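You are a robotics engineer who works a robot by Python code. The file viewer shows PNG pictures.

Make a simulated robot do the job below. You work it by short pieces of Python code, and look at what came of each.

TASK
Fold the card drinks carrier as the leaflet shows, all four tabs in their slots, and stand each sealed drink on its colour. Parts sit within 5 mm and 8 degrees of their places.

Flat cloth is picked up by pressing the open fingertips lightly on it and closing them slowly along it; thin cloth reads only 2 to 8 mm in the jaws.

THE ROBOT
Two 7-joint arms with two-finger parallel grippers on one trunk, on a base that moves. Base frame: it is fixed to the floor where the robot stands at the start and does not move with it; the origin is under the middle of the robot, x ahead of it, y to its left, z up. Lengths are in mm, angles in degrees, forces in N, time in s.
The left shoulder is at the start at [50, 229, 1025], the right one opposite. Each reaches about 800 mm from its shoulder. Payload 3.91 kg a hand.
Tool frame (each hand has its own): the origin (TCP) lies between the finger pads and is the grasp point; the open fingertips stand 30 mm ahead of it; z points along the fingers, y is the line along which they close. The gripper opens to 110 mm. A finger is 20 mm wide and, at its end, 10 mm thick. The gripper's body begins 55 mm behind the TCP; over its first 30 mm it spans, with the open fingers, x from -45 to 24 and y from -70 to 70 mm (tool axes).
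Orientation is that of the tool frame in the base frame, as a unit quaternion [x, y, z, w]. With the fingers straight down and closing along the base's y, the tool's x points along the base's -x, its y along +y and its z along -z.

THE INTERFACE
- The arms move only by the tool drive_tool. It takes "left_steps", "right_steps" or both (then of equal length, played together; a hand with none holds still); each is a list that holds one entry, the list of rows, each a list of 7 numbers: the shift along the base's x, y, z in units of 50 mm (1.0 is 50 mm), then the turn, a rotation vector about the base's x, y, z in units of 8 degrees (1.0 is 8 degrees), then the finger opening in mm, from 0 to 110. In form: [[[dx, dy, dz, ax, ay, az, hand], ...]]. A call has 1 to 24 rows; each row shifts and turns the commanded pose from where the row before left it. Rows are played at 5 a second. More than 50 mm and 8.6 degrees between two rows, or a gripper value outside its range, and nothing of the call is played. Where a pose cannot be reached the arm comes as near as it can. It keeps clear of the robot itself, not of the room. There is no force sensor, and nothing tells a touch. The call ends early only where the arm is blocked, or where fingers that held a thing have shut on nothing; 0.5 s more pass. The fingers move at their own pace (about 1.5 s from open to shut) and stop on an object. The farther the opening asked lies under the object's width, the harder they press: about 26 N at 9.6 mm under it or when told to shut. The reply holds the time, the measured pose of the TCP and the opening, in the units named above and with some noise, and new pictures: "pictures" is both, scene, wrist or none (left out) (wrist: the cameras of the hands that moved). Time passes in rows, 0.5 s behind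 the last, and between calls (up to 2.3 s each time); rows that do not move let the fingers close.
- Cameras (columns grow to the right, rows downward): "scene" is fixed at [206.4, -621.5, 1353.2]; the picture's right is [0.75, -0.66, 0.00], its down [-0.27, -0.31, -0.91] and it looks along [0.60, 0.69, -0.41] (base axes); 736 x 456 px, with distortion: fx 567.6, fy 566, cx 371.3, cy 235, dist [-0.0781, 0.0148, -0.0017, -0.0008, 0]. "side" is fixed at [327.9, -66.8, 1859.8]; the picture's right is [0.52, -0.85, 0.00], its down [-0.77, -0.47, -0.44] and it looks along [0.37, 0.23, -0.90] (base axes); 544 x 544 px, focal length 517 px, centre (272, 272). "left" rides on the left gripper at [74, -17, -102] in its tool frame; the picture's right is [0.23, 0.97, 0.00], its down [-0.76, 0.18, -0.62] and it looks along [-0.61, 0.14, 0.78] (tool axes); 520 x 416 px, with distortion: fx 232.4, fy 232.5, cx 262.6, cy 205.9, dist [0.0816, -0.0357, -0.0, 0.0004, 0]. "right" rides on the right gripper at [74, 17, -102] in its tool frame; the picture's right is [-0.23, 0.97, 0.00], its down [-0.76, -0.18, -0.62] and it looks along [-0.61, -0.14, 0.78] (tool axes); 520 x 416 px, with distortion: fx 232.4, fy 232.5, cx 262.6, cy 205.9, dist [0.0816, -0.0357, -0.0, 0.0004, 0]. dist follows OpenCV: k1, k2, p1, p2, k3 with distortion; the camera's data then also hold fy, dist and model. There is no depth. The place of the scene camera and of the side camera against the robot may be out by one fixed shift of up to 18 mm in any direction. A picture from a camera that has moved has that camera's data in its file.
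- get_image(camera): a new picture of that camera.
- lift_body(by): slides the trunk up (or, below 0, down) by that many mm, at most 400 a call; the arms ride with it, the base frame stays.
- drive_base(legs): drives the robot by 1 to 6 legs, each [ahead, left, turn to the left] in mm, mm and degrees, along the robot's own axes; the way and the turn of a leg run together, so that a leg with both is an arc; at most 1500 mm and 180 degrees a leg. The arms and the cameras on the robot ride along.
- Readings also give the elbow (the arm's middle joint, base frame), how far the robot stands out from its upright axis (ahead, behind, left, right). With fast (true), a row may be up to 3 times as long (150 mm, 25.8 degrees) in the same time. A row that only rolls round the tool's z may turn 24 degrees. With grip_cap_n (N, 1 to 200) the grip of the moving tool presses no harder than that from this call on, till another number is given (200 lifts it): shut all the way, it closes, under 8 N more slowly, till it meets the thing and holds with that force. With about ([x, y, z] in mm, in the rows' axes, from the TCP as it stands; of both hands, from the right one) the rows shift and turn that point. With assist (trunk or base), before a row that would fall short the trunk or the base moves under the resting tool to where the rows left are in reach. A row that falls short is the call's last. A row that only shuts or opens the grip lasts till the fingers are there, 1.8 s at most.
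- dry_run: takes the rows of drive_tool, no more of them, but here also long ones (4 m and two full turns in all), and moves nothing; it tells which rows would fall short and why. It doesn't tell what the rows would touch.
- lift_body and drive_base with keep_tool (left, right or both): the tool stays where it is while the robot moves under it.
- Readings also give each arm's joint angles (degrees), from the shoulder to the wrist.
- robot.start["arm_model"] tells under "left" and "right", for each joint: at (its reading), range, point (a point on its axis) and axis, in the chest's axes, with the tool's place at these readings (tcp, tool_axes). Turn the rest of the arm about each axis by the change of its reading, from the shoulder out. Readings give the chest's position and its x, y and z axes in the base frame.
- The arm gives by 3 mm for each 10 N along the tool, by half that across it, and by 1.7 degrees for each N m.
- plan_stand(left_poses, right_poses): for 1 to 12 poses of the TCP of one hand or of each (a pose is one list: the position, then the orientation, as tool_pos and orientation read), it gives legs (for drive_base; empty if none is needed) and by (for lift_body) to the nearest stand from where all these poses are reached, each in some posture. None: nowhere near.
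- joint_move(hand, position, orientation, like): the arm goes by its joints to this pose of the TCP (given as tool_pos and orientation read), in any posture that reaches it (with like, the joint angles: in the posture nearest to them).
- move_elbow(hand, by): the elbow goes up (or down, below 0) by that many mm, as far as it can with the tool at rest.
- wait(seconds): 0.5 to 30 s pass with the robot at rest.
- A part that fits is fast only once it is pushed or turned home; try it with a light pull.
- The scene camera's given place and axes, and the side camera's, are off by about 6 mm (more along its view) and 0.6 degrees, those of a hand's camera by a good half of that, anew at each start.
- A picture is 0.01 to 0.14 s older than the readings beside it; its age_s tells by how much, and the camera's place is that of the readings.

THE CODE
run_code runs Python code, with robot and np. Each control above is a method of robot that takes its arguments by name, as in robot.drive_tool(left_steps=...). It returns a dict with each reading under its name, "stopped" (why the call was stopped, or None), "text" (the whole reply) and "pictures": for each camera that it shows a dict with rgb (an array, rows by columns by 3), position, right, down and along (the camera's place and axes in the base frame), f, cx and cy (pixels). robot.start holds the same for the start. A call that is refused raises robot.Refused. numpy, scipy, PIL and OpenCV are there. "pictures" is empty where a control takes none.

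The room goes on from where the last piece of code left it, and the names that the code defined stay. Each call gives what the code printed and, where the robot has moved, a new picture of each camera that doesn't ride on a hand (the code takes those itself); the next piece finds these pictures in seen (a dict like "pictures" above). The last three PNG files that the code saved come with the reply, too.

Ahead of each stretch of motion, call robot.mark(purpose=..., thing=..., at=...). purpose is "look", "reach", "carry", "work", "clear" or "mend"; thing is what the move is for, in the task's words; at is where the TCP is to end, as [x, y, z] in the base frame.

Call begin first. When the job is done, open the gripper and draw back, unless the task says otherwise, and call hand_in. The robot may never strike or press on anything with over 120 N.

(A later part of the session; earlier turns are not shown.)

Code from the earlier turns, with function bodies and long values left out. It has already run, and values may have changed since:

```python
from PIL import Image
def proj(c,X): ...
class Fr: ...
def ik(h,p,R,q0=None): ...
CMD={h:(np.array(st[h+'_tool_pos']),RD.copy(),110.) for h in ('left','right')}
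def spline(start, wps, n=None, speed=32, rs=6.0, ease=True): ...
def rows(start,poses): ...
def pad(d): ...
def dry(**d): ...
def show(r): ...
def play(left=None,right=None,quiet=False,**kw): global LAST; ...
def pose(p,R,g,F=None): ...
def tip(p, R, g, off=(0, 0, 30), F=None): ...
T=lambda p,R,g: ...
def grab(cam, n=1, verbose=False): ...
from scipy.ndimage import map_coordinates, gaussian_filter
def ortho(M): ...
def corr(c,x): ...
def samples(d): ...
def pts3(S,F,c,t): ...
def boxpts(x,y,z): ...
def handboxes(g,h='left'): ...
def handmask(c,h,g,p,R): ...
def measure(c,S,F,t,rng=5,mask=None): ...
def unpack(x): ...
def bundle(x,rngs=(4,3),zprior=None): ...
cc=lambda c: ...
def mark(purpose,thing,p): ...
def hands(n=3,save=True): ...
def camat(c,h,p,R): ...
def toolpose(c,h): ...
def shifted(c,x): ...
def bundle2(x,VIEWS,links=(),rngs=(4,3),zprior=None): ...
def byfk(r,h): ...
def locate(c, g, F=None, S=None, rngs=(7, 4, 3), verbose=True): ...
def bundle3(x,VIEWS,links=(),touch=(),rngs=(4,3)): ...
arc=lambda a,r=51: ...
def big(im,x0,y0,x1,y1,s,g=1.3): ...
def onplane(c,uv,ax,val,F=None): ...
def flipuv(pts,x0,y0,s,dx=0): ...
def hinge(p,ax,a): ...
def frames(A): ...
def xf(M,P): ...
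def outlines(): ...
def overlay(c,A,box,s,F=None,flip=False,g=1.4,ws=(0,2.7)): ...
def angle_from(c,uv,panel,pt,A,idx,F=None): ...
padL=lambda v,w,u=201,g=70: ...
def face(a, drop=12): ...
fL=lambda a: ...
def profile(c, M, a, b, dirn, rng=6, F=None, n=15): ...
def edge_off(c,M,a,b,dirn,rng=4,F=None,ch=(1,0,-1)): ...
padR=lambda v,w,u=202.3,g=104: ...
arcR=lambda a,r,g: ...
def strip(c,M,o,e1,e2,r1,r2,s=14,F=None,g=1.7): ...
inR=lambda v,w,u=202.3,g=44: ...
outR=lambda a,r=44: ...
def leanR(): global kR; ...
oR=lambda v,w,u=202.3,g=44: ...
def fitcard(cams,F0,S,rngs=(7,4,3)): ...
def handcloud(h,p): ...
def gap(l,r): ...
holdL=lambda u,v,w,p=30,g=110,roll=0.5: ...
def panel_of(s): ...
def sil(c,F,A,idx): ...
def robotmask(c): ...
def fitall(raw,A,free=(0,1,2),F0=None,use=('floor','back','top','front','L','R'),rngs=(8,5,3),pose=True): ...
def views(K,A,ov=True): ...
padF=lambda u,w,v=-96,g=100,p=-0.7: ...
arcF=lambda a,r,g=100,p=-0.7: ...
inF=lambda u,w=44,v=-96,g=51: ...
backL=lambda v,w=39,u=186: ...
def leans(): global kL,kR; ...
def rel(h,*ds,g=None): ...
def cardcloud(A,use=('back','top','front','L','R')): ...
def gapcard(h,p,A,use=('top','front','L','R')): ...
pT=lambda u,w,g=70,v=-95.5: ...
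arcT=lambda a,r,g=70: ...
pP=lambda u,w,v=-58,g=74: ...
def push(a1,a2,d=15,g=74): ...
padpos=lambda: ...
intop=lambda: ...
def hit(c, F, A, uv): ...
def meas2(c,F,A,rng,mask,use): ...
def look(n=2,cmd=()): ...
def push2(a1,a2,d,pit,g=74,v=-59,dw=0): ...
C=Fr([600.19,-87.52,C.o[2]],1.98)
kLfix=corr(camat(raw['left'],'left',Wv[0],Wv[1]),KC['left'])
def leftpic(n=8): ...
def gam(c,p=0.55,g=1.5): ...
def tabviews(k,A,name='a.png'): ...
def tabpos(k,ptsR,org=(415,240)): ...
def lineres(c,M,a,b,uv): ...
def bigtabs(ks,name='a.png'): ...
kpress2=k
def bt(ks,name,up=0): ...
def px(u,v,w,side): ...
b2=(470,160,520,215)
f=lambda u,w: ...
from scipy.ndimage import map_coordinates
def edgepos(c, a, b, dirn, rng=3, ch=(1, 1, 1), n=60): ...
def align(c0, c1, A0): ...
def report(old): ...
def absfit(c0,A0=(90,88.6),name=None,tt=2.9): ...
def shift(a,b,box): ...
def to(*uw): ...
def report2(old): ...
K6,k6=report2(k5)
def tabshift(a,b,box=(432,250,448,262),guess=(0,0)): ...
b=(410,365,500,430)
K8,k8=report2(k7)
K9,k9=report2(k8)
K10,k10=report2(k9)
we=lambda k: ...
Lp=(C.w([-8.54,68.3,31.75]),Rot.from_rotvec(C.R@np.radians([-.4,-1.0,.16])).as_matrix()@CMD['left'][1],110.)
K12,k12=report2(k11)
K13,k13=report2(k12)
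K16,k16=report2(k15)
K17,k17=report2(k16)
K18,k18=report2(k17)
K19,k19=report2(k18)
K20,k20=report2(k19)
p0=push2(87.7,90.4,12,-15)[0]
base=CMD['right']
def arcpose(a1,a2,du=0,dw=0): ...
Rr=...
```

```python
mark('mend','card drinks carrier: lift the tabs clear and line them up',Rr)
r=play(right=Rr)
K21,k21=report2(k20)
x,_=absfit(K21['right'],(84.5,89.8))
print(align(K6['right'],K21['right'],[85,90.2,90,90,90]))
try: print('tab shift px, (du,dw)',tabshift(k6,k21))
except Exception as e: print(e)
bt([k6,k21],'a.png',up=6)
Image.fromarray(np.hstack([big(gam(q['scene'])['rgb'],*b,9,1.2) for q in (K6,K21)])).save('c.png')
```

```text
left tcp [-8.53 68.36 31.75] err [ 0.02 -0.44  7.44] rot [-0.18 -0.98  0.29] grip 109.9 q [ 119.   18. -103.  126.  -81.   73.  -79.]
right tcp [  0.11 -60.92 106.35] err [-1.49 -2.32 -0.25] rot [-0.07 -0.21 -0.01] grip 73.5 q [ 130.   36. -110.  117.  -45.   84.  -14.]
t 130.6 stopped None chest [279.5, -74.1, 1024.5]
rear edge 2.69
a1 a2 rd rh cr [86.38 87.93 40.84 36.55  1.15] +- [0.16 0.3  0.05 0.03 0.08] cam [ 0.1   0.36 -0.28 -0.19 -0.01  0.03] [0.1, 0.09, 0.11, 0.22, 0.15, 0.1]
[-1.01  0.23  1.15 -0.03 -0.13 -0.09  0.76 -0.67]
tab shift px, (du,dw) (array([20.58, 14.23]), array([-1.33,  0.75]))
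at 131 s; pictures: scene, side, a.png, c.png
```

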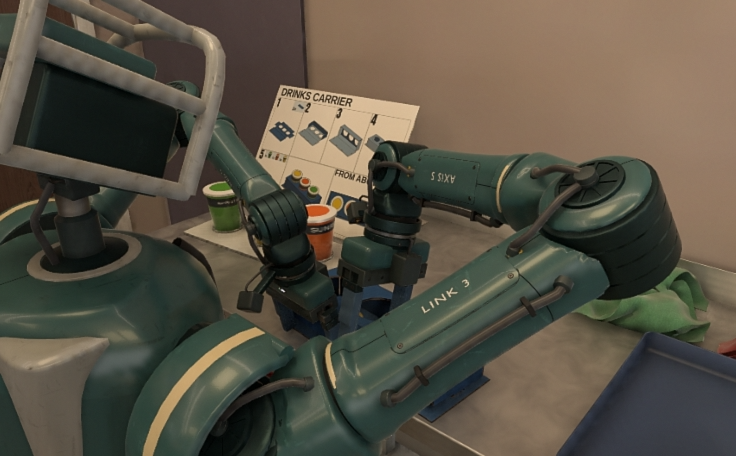

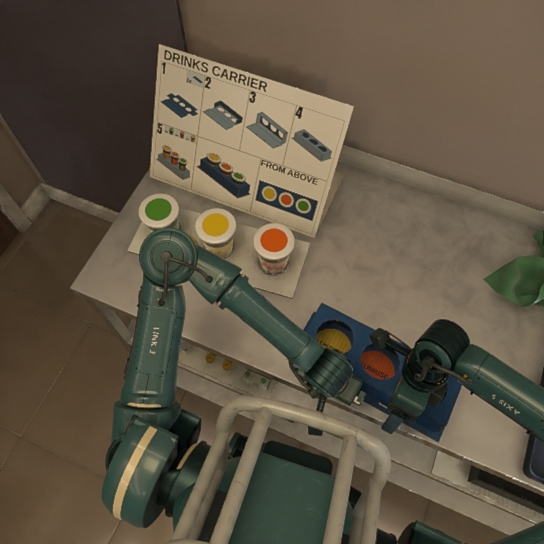

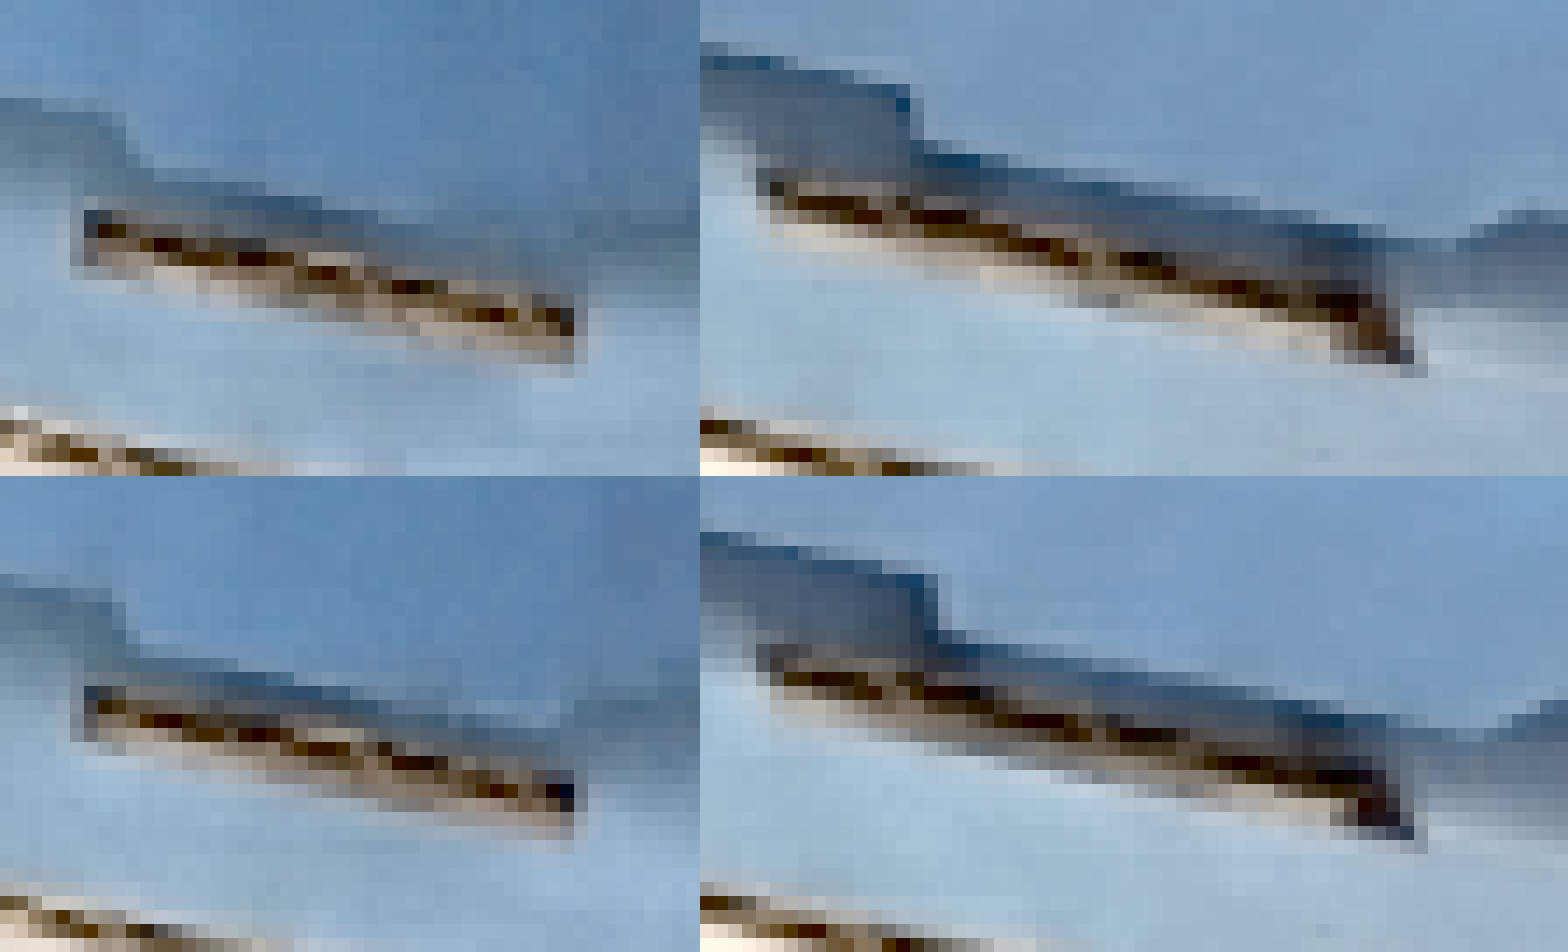

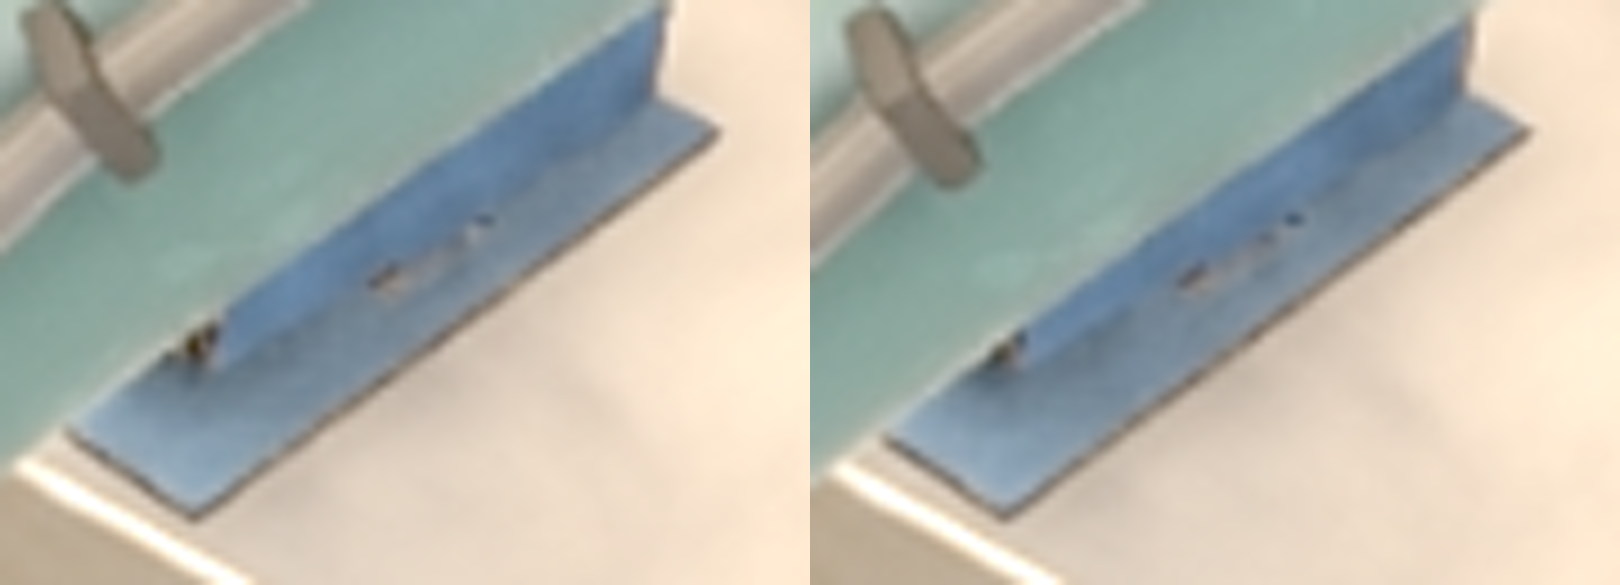

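```python
Rr=to((1.7,106.0),(1.6,105.3),(0.9,104.3),(-0.1,102.9),(-0.8,101.9))
mark('work','card drinks carrier: roll the tabs down to their slots',Rr)
r=play(right=Rr)
K22,k22=report2(k21)
x,_=absfit(K22['right'],(88.3,89.8))
print(align(K16['right'],K22['right'],[88.2,90.5,90,90,90]))
bt([k8,k22,k18],'a.png',up=6)
Image.fromarray(np.hstack([big(gam(q['scene'])['rgb'],*b,9,1.2) for q in (K16,K22)])).save('c.png')
```

```text
left tcp [-8.53 68.36 31.75] err [ 0.02 -0.44  7.44] rot [-0.18 -0.98  0.29] grip 109.9 q [ 119.   18. -103.  126.  -81.   73.  -79.]
right tcp [ -0.96 -59.98 101.35] err [-0.16 -1.38 -0.55] rot [-0.15 -0.28 -0.  ] grip 73.4 q [ 130.   36. -111.  118.  -45.   84.  -14.]
t 132.0 stopped None chest [279.5, -74.1, 1024.5]
rear edge 0.81
a1 a2 rd rh cr [88.23 90.02 40.8  36.53  1.07] +- [0.16 0.28 0.04 0.03 0.08] cam [ 0.61  0.08 -0.19 -0.44  0.02  0.06] [0.1, 0.09, 0.19, 0.11, 0.1, 0.1]
[ 0.04  0.1   0.88  0.02  0.06  0.05  0.04 -0.66]
at 132 s; pictures: scene, side, a.png, c.png
```

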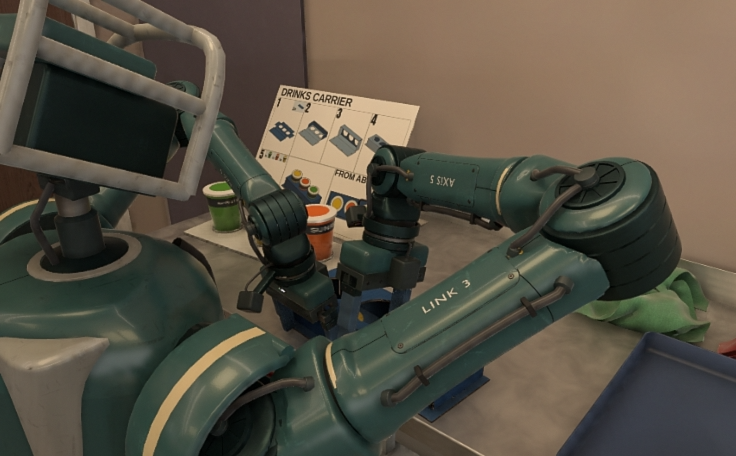

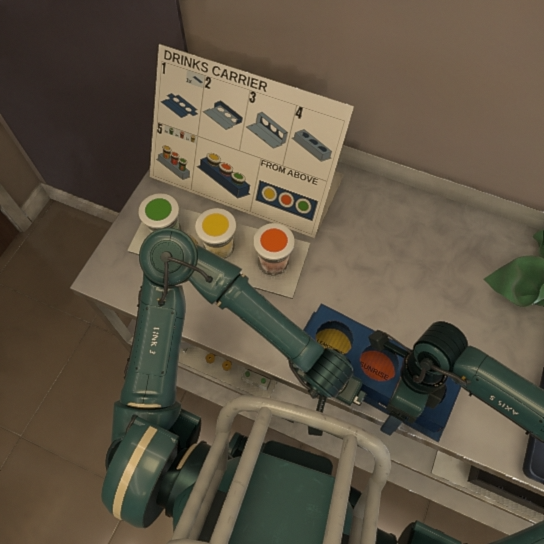

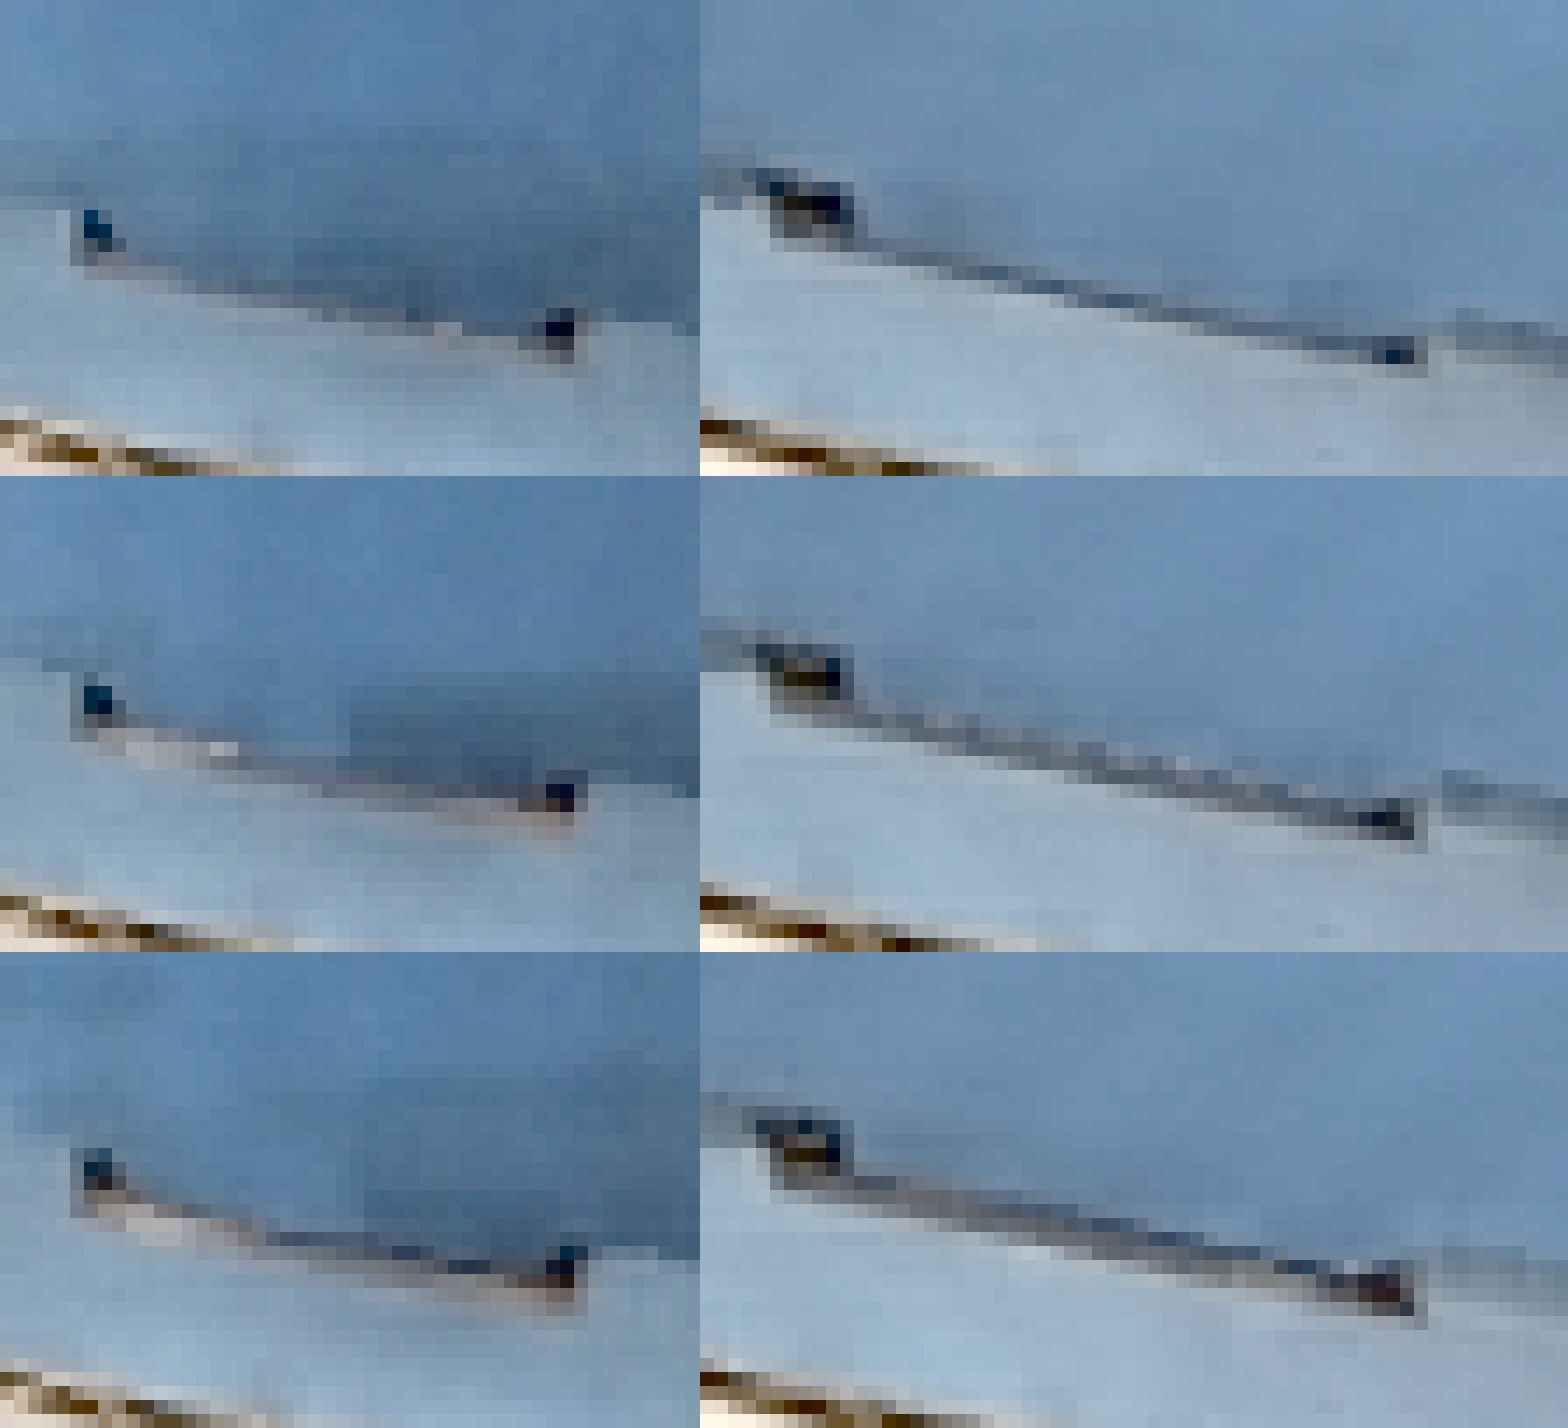

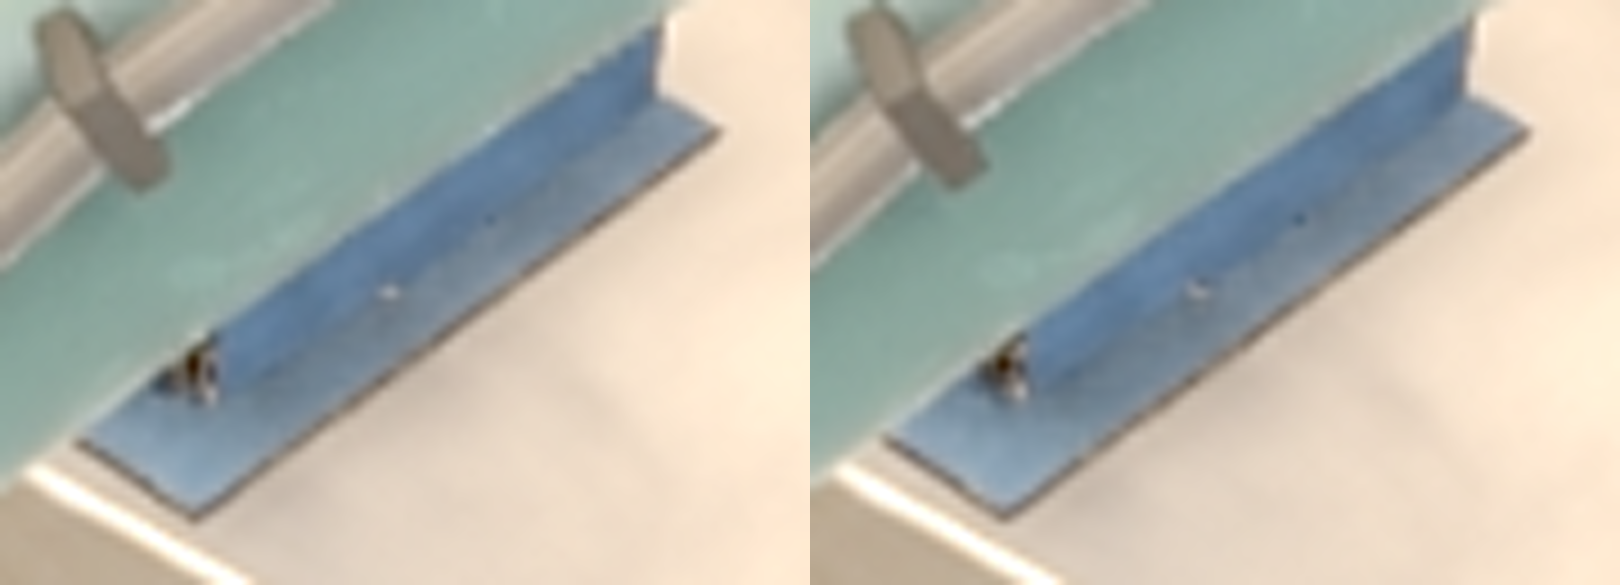

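```python
Ll=rel('left',(0,0,2.5),(0,0,6),(-0.3,0,9.5),(-1,0,12.5),(-1,0,12.5),(-1,0,12.5),(-1,0,12.5),(-1,0,12.5),(-1,0,12.5),(-1,0,12.5))
Rr=to((-1.2,101.4),(-1.4,101.3),(-1.5,101.3),(-1.6,101.2),(-2.2,100.4),(-2.8,99.2),(-3.1,96.5),(-3.2,93),(-3.3,90),(-3.3,88))
mark('work','card drinks carrier: press the four tabs home',Rr)
r=play(left=Ll,right=Rr)
K23,k23=report2(k22)
x,_=absfit(K23['right'],(90,90))
Image.fromarray(big(gam(k23)['rgb'][::-1,::-1],240,160,520,300,6,1.4)).save('a.png')
Image.fromarray(np.hstack([big(gam(q['scene'])['rgb'],*b,9,1.2) for q in (K17,K23)])).save('c.png')
```

```text
left tcp [-9.57 67.39 38.25] err [-0.02 -1.41  1.44] rot [-0.28 -0.41  0.17] grip 110.0 q [ 119.   18. -102.  126.  -79.   74.  -80.]
right tcp [ -4.39 -60.56  95.95] err [-1.09 -1.96  7.95] rot [-0.01 -1.76  0.06] grip 72.1 q [ 130.   36. -111.  120.  -47.   82.  -13.]
t 134.8 stopped None chest [280.0, -74.1, 1024.4]
rear edge -1.3
a1 a2 rd rh cr [90.32 89.98 40.81 36.55  1.11] +- [0.16 0.27 0.04 0.03 0.08] cam [ 1.21  0.31 -0.81 -0.36  0.04  0.01] [0.1, 0.11, 0.19, 0.1, 0.11, 0.1]
at 135 s; pictures: scene, side, a.png, c.png
```

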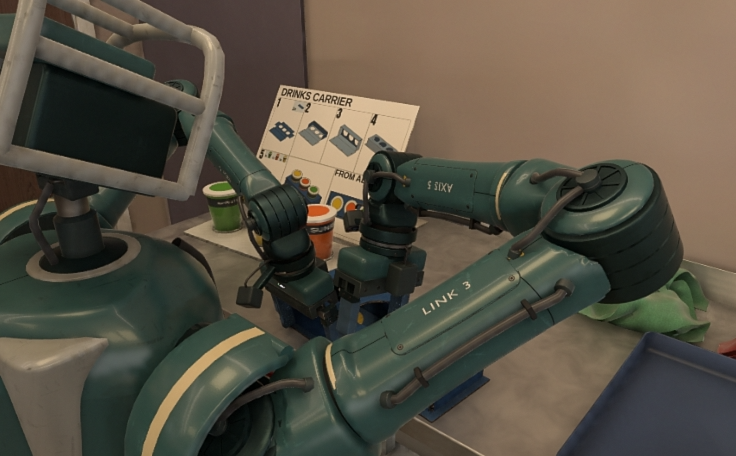

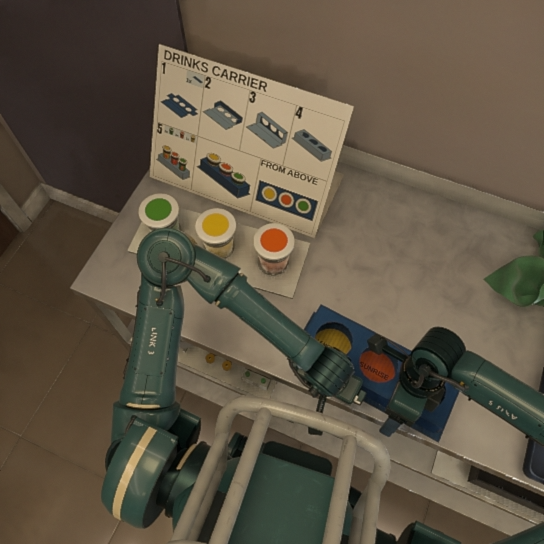

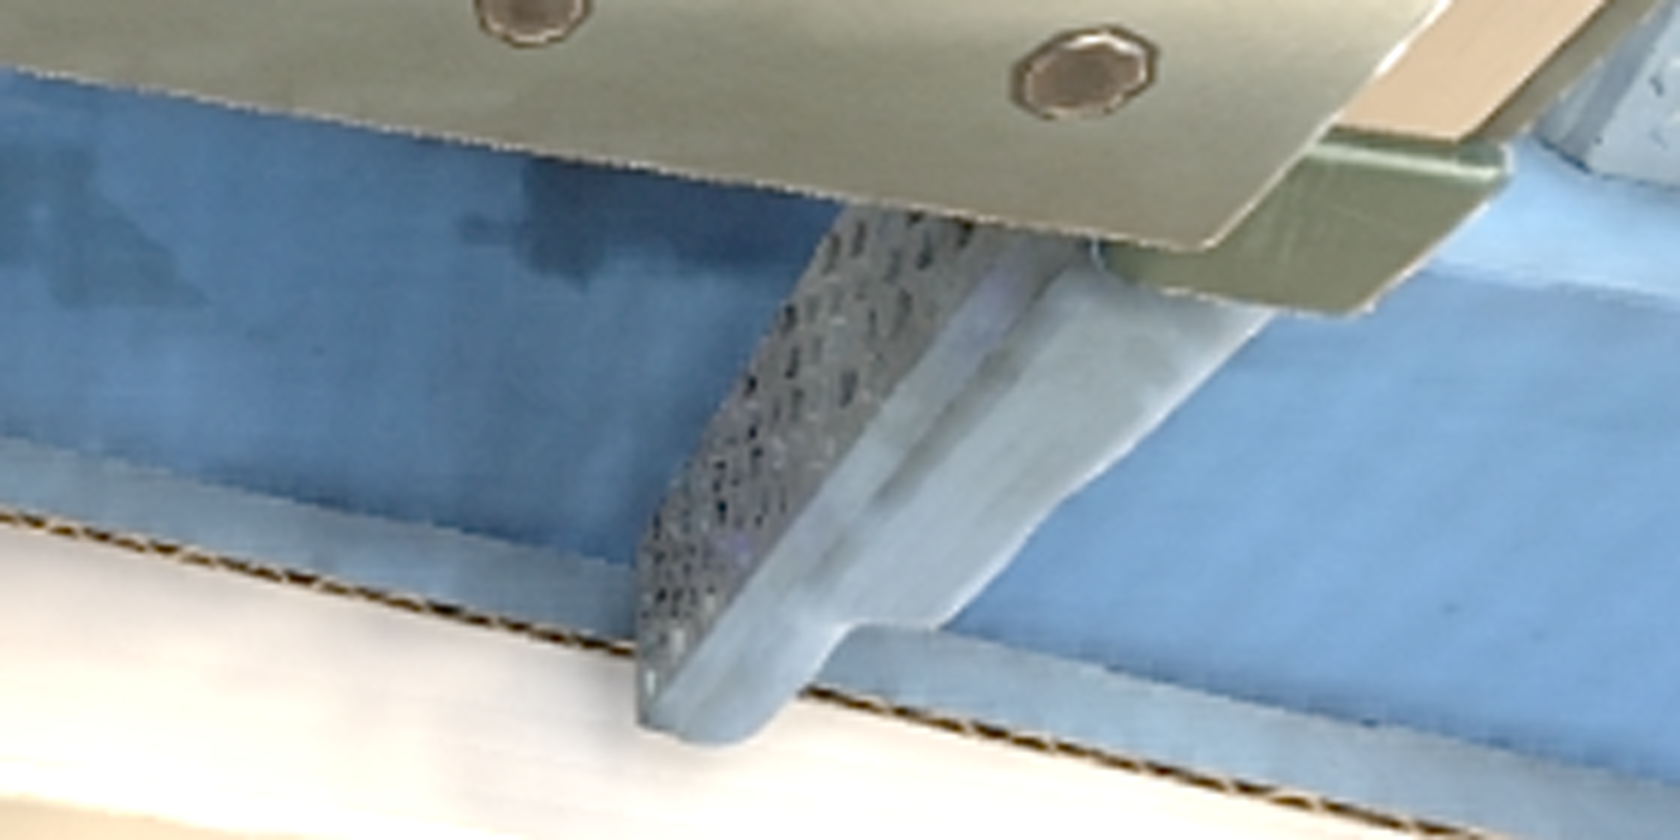

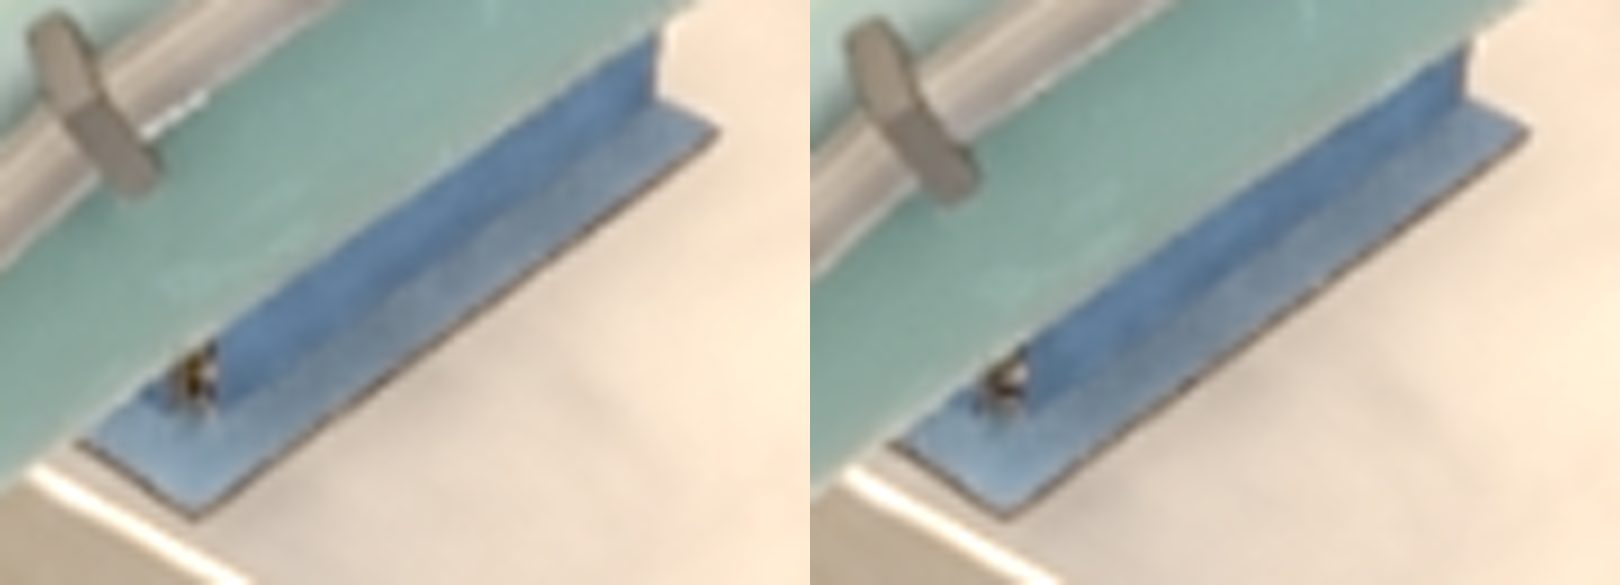

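```python
Rr=to((-3.3,91),(-3.3,96),(-3.1,100),(-2.4,102.4),(-1.6,103.6))
mark('clear','card drinks carrier: check that the tabs hold',Rr)
r=play(right=Rr)
K24,k24=report2(k23)
x,_=absfit(K24['right'],(89.5,90))
Image.fromarray(big(gam(k24)['rgb'][::-1,::-1],240,160,520,300,6,1.4)).save('a.png')
Image.fromarray(np.hstack([big(gam(q['scene'])['rgb'],*b,9,1.2) for q in (K23,K24)])).save('c.png')
```

```text
left tcp [-9.07 67.17 38.15] err [ 0.48 -1.62  1.34] rot [-0.17 -0.18  0.3 ] grip 110.0 q [ 119.   18. -102.  126.  -79.   74.  -80.]
right tcp [ -1.47 -60.07 102.75] err [ 0.13 -1.47 -0.85] rot [-0.17 -0.12 -0.16] grip 74.0 q [ 130.   36. -111.  118.  -45.   83.  -14.]
t 136.2 stopped None chest [280.4, -74.2, 1024.2]
rear edge 0.75
a1 a2 rd rh cr [88.23 89.78 40.8  36.53  1.12] +- [0.16 0.29 0.04 0.03 0.08] cam [ 0.78  0.86 -0.94 -0.35  0.04  0.04] [0.11, 0.1, 0.2, 0.17, 0.1, 0.07]
at 136 s; pictures: scene, side, a.png, c.png
```

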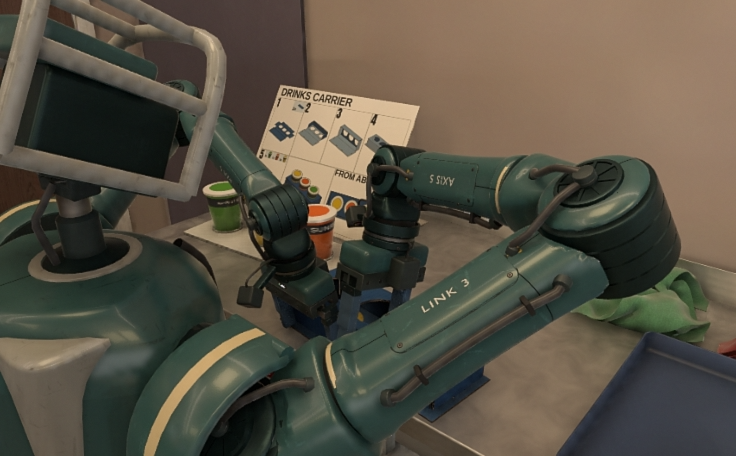

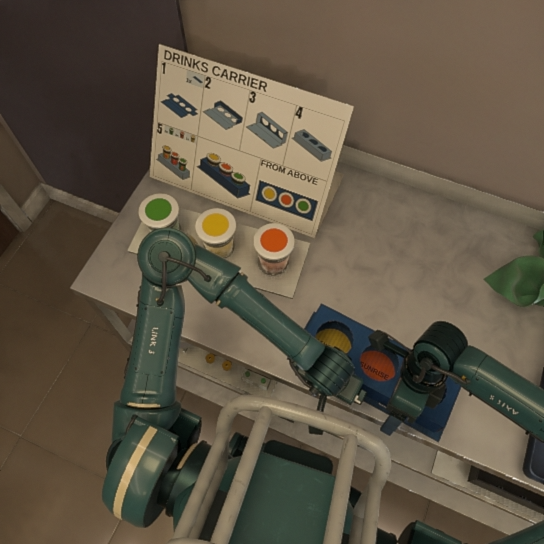

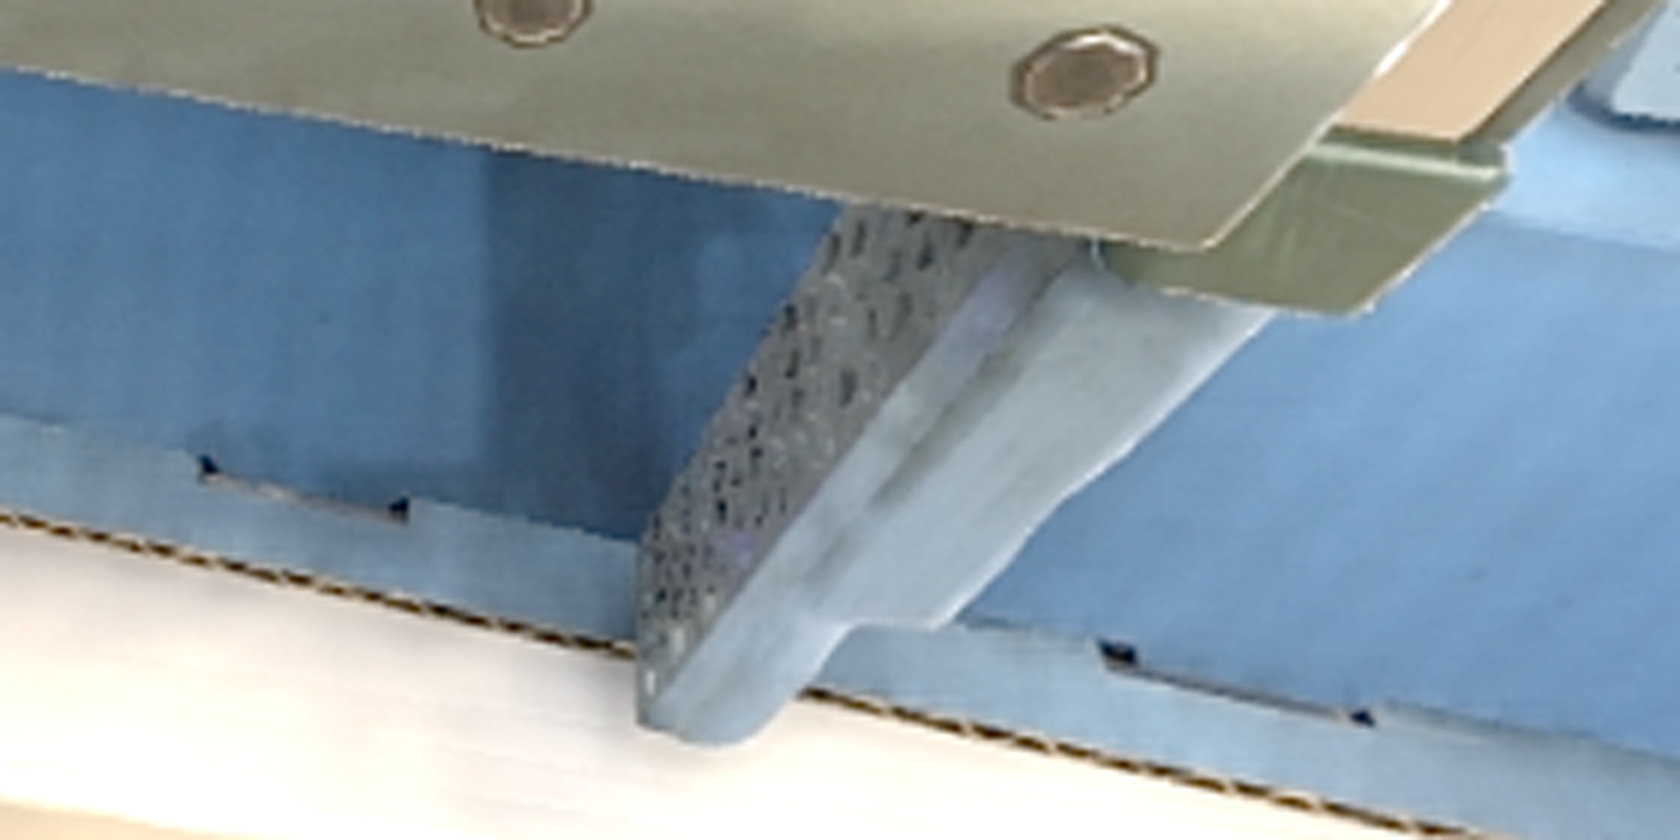

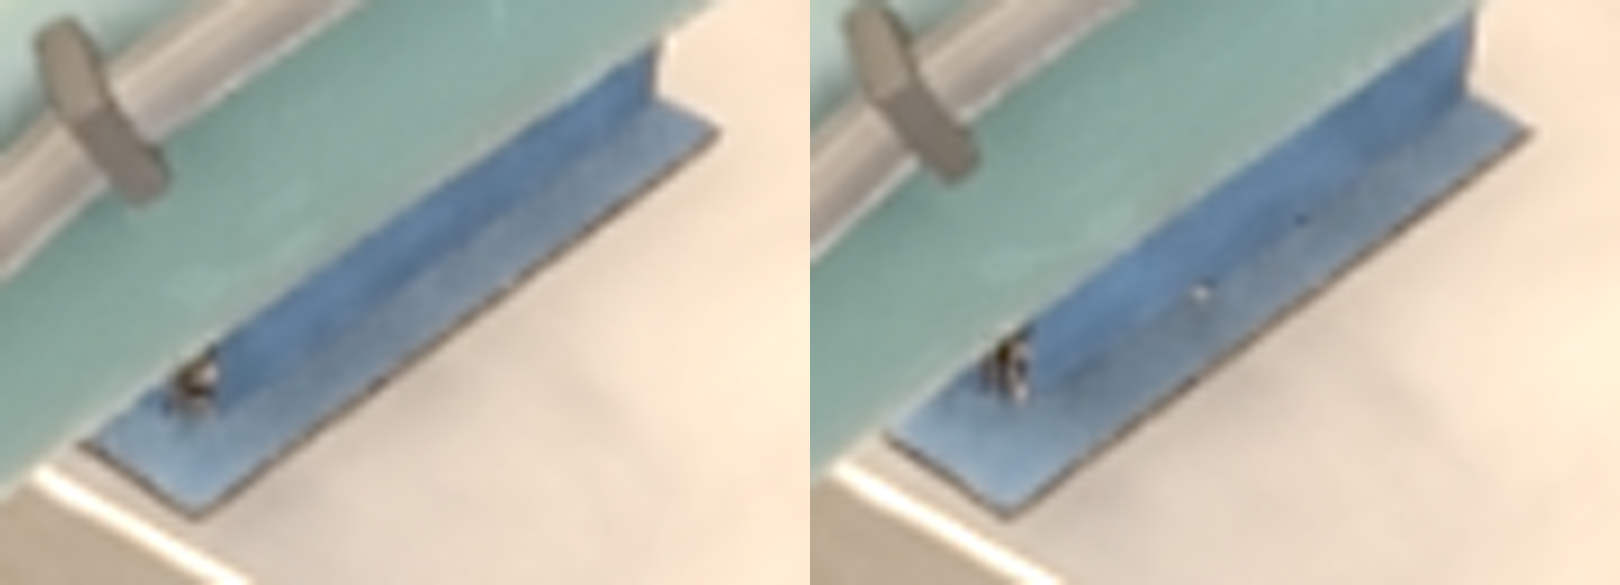

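```python
def edgegrad(c,v0,v1,u=9.4,lo=0,hi=8,ch=(1,.5,-.5)):
    s=np.linspace(lo-2,hi+2,121); P=np.array([[u,v,w] for v in np.linspace(v0,v1,30) for w in s]); uv=proj(c,C.w(P))
    p=map_coordinates(c['rgb']@np.array(ch,float),[uv[:,1],uv[:,0]],order=1).reshape(30,-1).mean(0); g=-gaussian_filter(p,4,order=1,mode='nearest'); g[(s<lo)|(s>hi)]=-9
    return round(float(s[g.argmax()]),1)
segs=[(100,112),(86,98),(74,86),(62,74),(41,54),(22,33),(-22,-33),(-41,-54),(-62,-72),(-72,-80)]
print(segs)
for nm,q in (('k9',k9),('k12',k12),('k17',k17),('k19',k19),('k10',k10),('k13',k13),('ride',kpress2)):
    print(nm,[edgegrad(q,*s_) for s_ in segs])
print('open slot front edge',[edgegrad(kLfix,*s_,ch=(-1,0,1)) for s_ in ((41,54),(-41,-54))])
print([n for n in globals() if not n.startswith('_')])
```

```text
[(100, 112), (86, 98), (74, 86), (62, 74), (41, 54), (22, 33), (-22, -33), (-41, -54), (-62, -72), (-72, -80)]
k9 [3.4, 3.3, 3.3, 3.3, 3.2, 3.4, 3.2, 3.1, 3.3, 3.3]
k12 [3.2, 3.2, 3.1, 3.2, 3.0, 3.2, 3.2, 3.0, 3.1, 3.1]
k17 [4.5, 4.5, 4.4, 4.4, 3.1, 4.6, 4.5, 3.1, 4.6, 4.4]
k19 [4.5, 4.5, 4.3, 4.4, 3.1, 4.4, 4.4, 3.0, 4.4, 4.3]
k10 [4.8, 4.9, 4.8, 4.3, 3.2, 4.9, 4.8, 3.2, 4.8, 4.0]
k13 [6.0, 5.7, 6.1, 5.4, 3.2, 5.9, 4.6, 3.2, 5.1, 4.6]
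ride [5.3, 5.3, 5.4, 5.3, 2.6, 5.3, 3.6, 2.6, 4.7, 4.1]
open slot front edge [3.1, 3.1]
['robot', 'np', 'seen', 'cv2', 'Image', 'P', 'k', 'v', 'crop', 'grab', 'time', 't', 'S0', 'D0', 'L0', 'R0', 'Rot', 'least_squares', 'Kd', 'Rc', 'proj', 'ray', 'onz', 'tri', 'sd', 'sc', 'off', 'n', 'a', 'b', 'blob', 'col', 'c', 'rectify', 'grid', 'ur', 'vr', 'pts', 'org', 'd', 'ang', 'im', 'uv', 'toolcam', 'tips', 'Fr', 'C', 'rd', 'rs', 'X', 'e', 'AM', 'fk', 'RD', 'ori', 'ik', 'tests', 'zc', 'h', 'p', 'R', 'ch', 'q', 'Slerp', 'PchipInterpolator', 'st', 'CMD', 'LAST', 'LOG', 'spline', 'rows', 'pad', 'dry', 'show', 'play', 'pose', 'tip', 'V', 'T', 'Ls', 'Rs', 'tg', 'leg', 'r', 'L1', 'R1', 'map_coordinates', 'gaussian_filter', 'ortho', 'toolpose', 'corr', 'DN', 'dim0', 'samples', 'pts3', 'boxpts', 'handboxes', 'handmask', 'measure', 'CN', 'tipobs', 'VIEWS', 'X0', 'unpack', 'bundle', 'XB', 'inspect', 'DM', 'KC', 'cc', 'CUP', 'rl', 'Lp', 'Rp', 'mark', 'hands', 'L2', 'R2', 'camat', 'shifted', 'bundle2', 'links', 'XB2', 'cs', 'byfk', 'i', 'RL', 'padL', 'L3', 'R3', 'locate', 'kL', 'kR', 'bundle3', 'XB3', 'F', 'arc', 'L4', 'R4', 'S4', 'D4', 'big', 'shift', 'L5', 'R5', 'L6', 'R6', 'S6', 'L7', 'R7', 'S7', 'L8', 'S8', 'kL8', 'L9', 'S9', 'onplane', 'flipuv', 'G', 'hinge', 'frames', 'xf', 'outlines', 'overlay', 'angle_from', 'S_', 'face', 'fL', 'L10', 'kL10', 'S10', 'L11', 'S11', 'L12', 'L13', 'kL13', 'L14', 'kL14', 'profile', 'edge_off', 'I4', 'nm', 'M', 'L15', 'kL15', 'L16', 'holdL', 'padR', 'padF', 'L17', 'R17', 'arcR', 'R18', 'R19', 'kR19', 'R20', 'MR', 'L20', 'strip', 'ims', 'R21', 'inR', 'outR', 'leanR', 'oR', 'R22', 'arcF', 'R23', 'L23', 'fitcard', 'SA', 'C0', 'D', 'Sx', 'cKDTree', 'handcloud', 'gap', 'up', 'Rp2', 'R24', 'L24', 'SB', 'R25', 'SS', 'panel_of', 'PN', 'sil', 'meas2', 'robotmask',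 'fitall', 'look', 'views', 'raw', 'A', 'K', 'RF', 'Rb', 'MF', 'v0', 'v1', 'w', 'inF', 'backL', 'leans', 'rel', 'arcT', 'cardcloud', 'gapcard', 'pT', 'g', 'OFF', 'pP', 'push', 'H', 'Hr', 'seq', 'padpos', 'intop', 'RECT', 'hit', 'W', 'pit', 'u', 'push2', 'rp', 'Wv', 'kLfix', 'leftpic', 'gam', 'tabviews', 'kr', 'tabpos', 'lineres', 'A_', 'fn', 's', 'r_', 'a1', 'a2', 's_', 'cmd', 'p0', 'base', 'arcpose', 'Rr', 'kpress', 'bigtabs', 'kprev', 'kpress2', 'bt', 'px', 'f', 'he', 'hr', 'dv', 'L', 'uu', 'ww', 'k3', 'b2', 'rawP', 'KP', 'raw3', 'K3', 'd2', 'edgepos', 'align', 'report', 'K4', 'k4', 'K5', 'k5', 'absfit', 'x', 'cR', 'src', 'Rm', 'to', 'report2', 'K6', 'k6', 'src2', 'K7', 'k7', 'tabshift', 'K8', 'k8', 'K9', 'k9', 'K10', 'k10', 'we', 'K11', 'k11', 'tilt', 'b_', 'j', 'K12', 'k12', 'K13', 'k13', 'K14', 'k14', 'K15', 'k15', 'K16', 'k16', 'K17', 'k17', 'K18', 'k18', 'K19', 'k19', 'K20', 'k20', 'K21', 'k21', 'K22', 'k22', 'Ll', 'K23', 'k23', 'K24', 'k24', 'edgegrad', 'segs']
at 136 s; pictures: none, as the robot has not moved
```

```python
s=cc(grab('scene',30)); sd=cc(grab('side',30))
A=[88.2,89.8,90,90,90]
print(proj(s,C.w([[113,148,55],[113,148,3],[64,148,3],[15,148,55],[15,151,3]])))
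bb=(265,255,365,340)
g_=gam(s,0.4,2.0)
Image.fromarray(np.hstack([big(g_['rgb'],*bb,9,1.0),overlay(g_,A,bb,9,g=1.0)])).save('a.png')
bb=(295,295,365,365); g_=gam(sd,0.4,2.0)
Image.fromarray(np.hstack([big(g_['rgb'],*bb,9,1.0),overlay(g_,A,bb,9,g=1.0),overlay(g_,[88.2,89.8,90,110,90],bb,9,g=1.0)])).save('b.png')
Image.fromarray(big(gam(k24)['rgb'][::-1,::-1],0,80,260,290,6,1.2)).save('c.png')
```

```text
[[337.95 268.5 ]
 [339.07 295.66]
 [316.11 306.12]
 [289.27 288.82]
 [290.58 316.5 ]]
at 136 s; pictures: a.png, b.png, c.png
```

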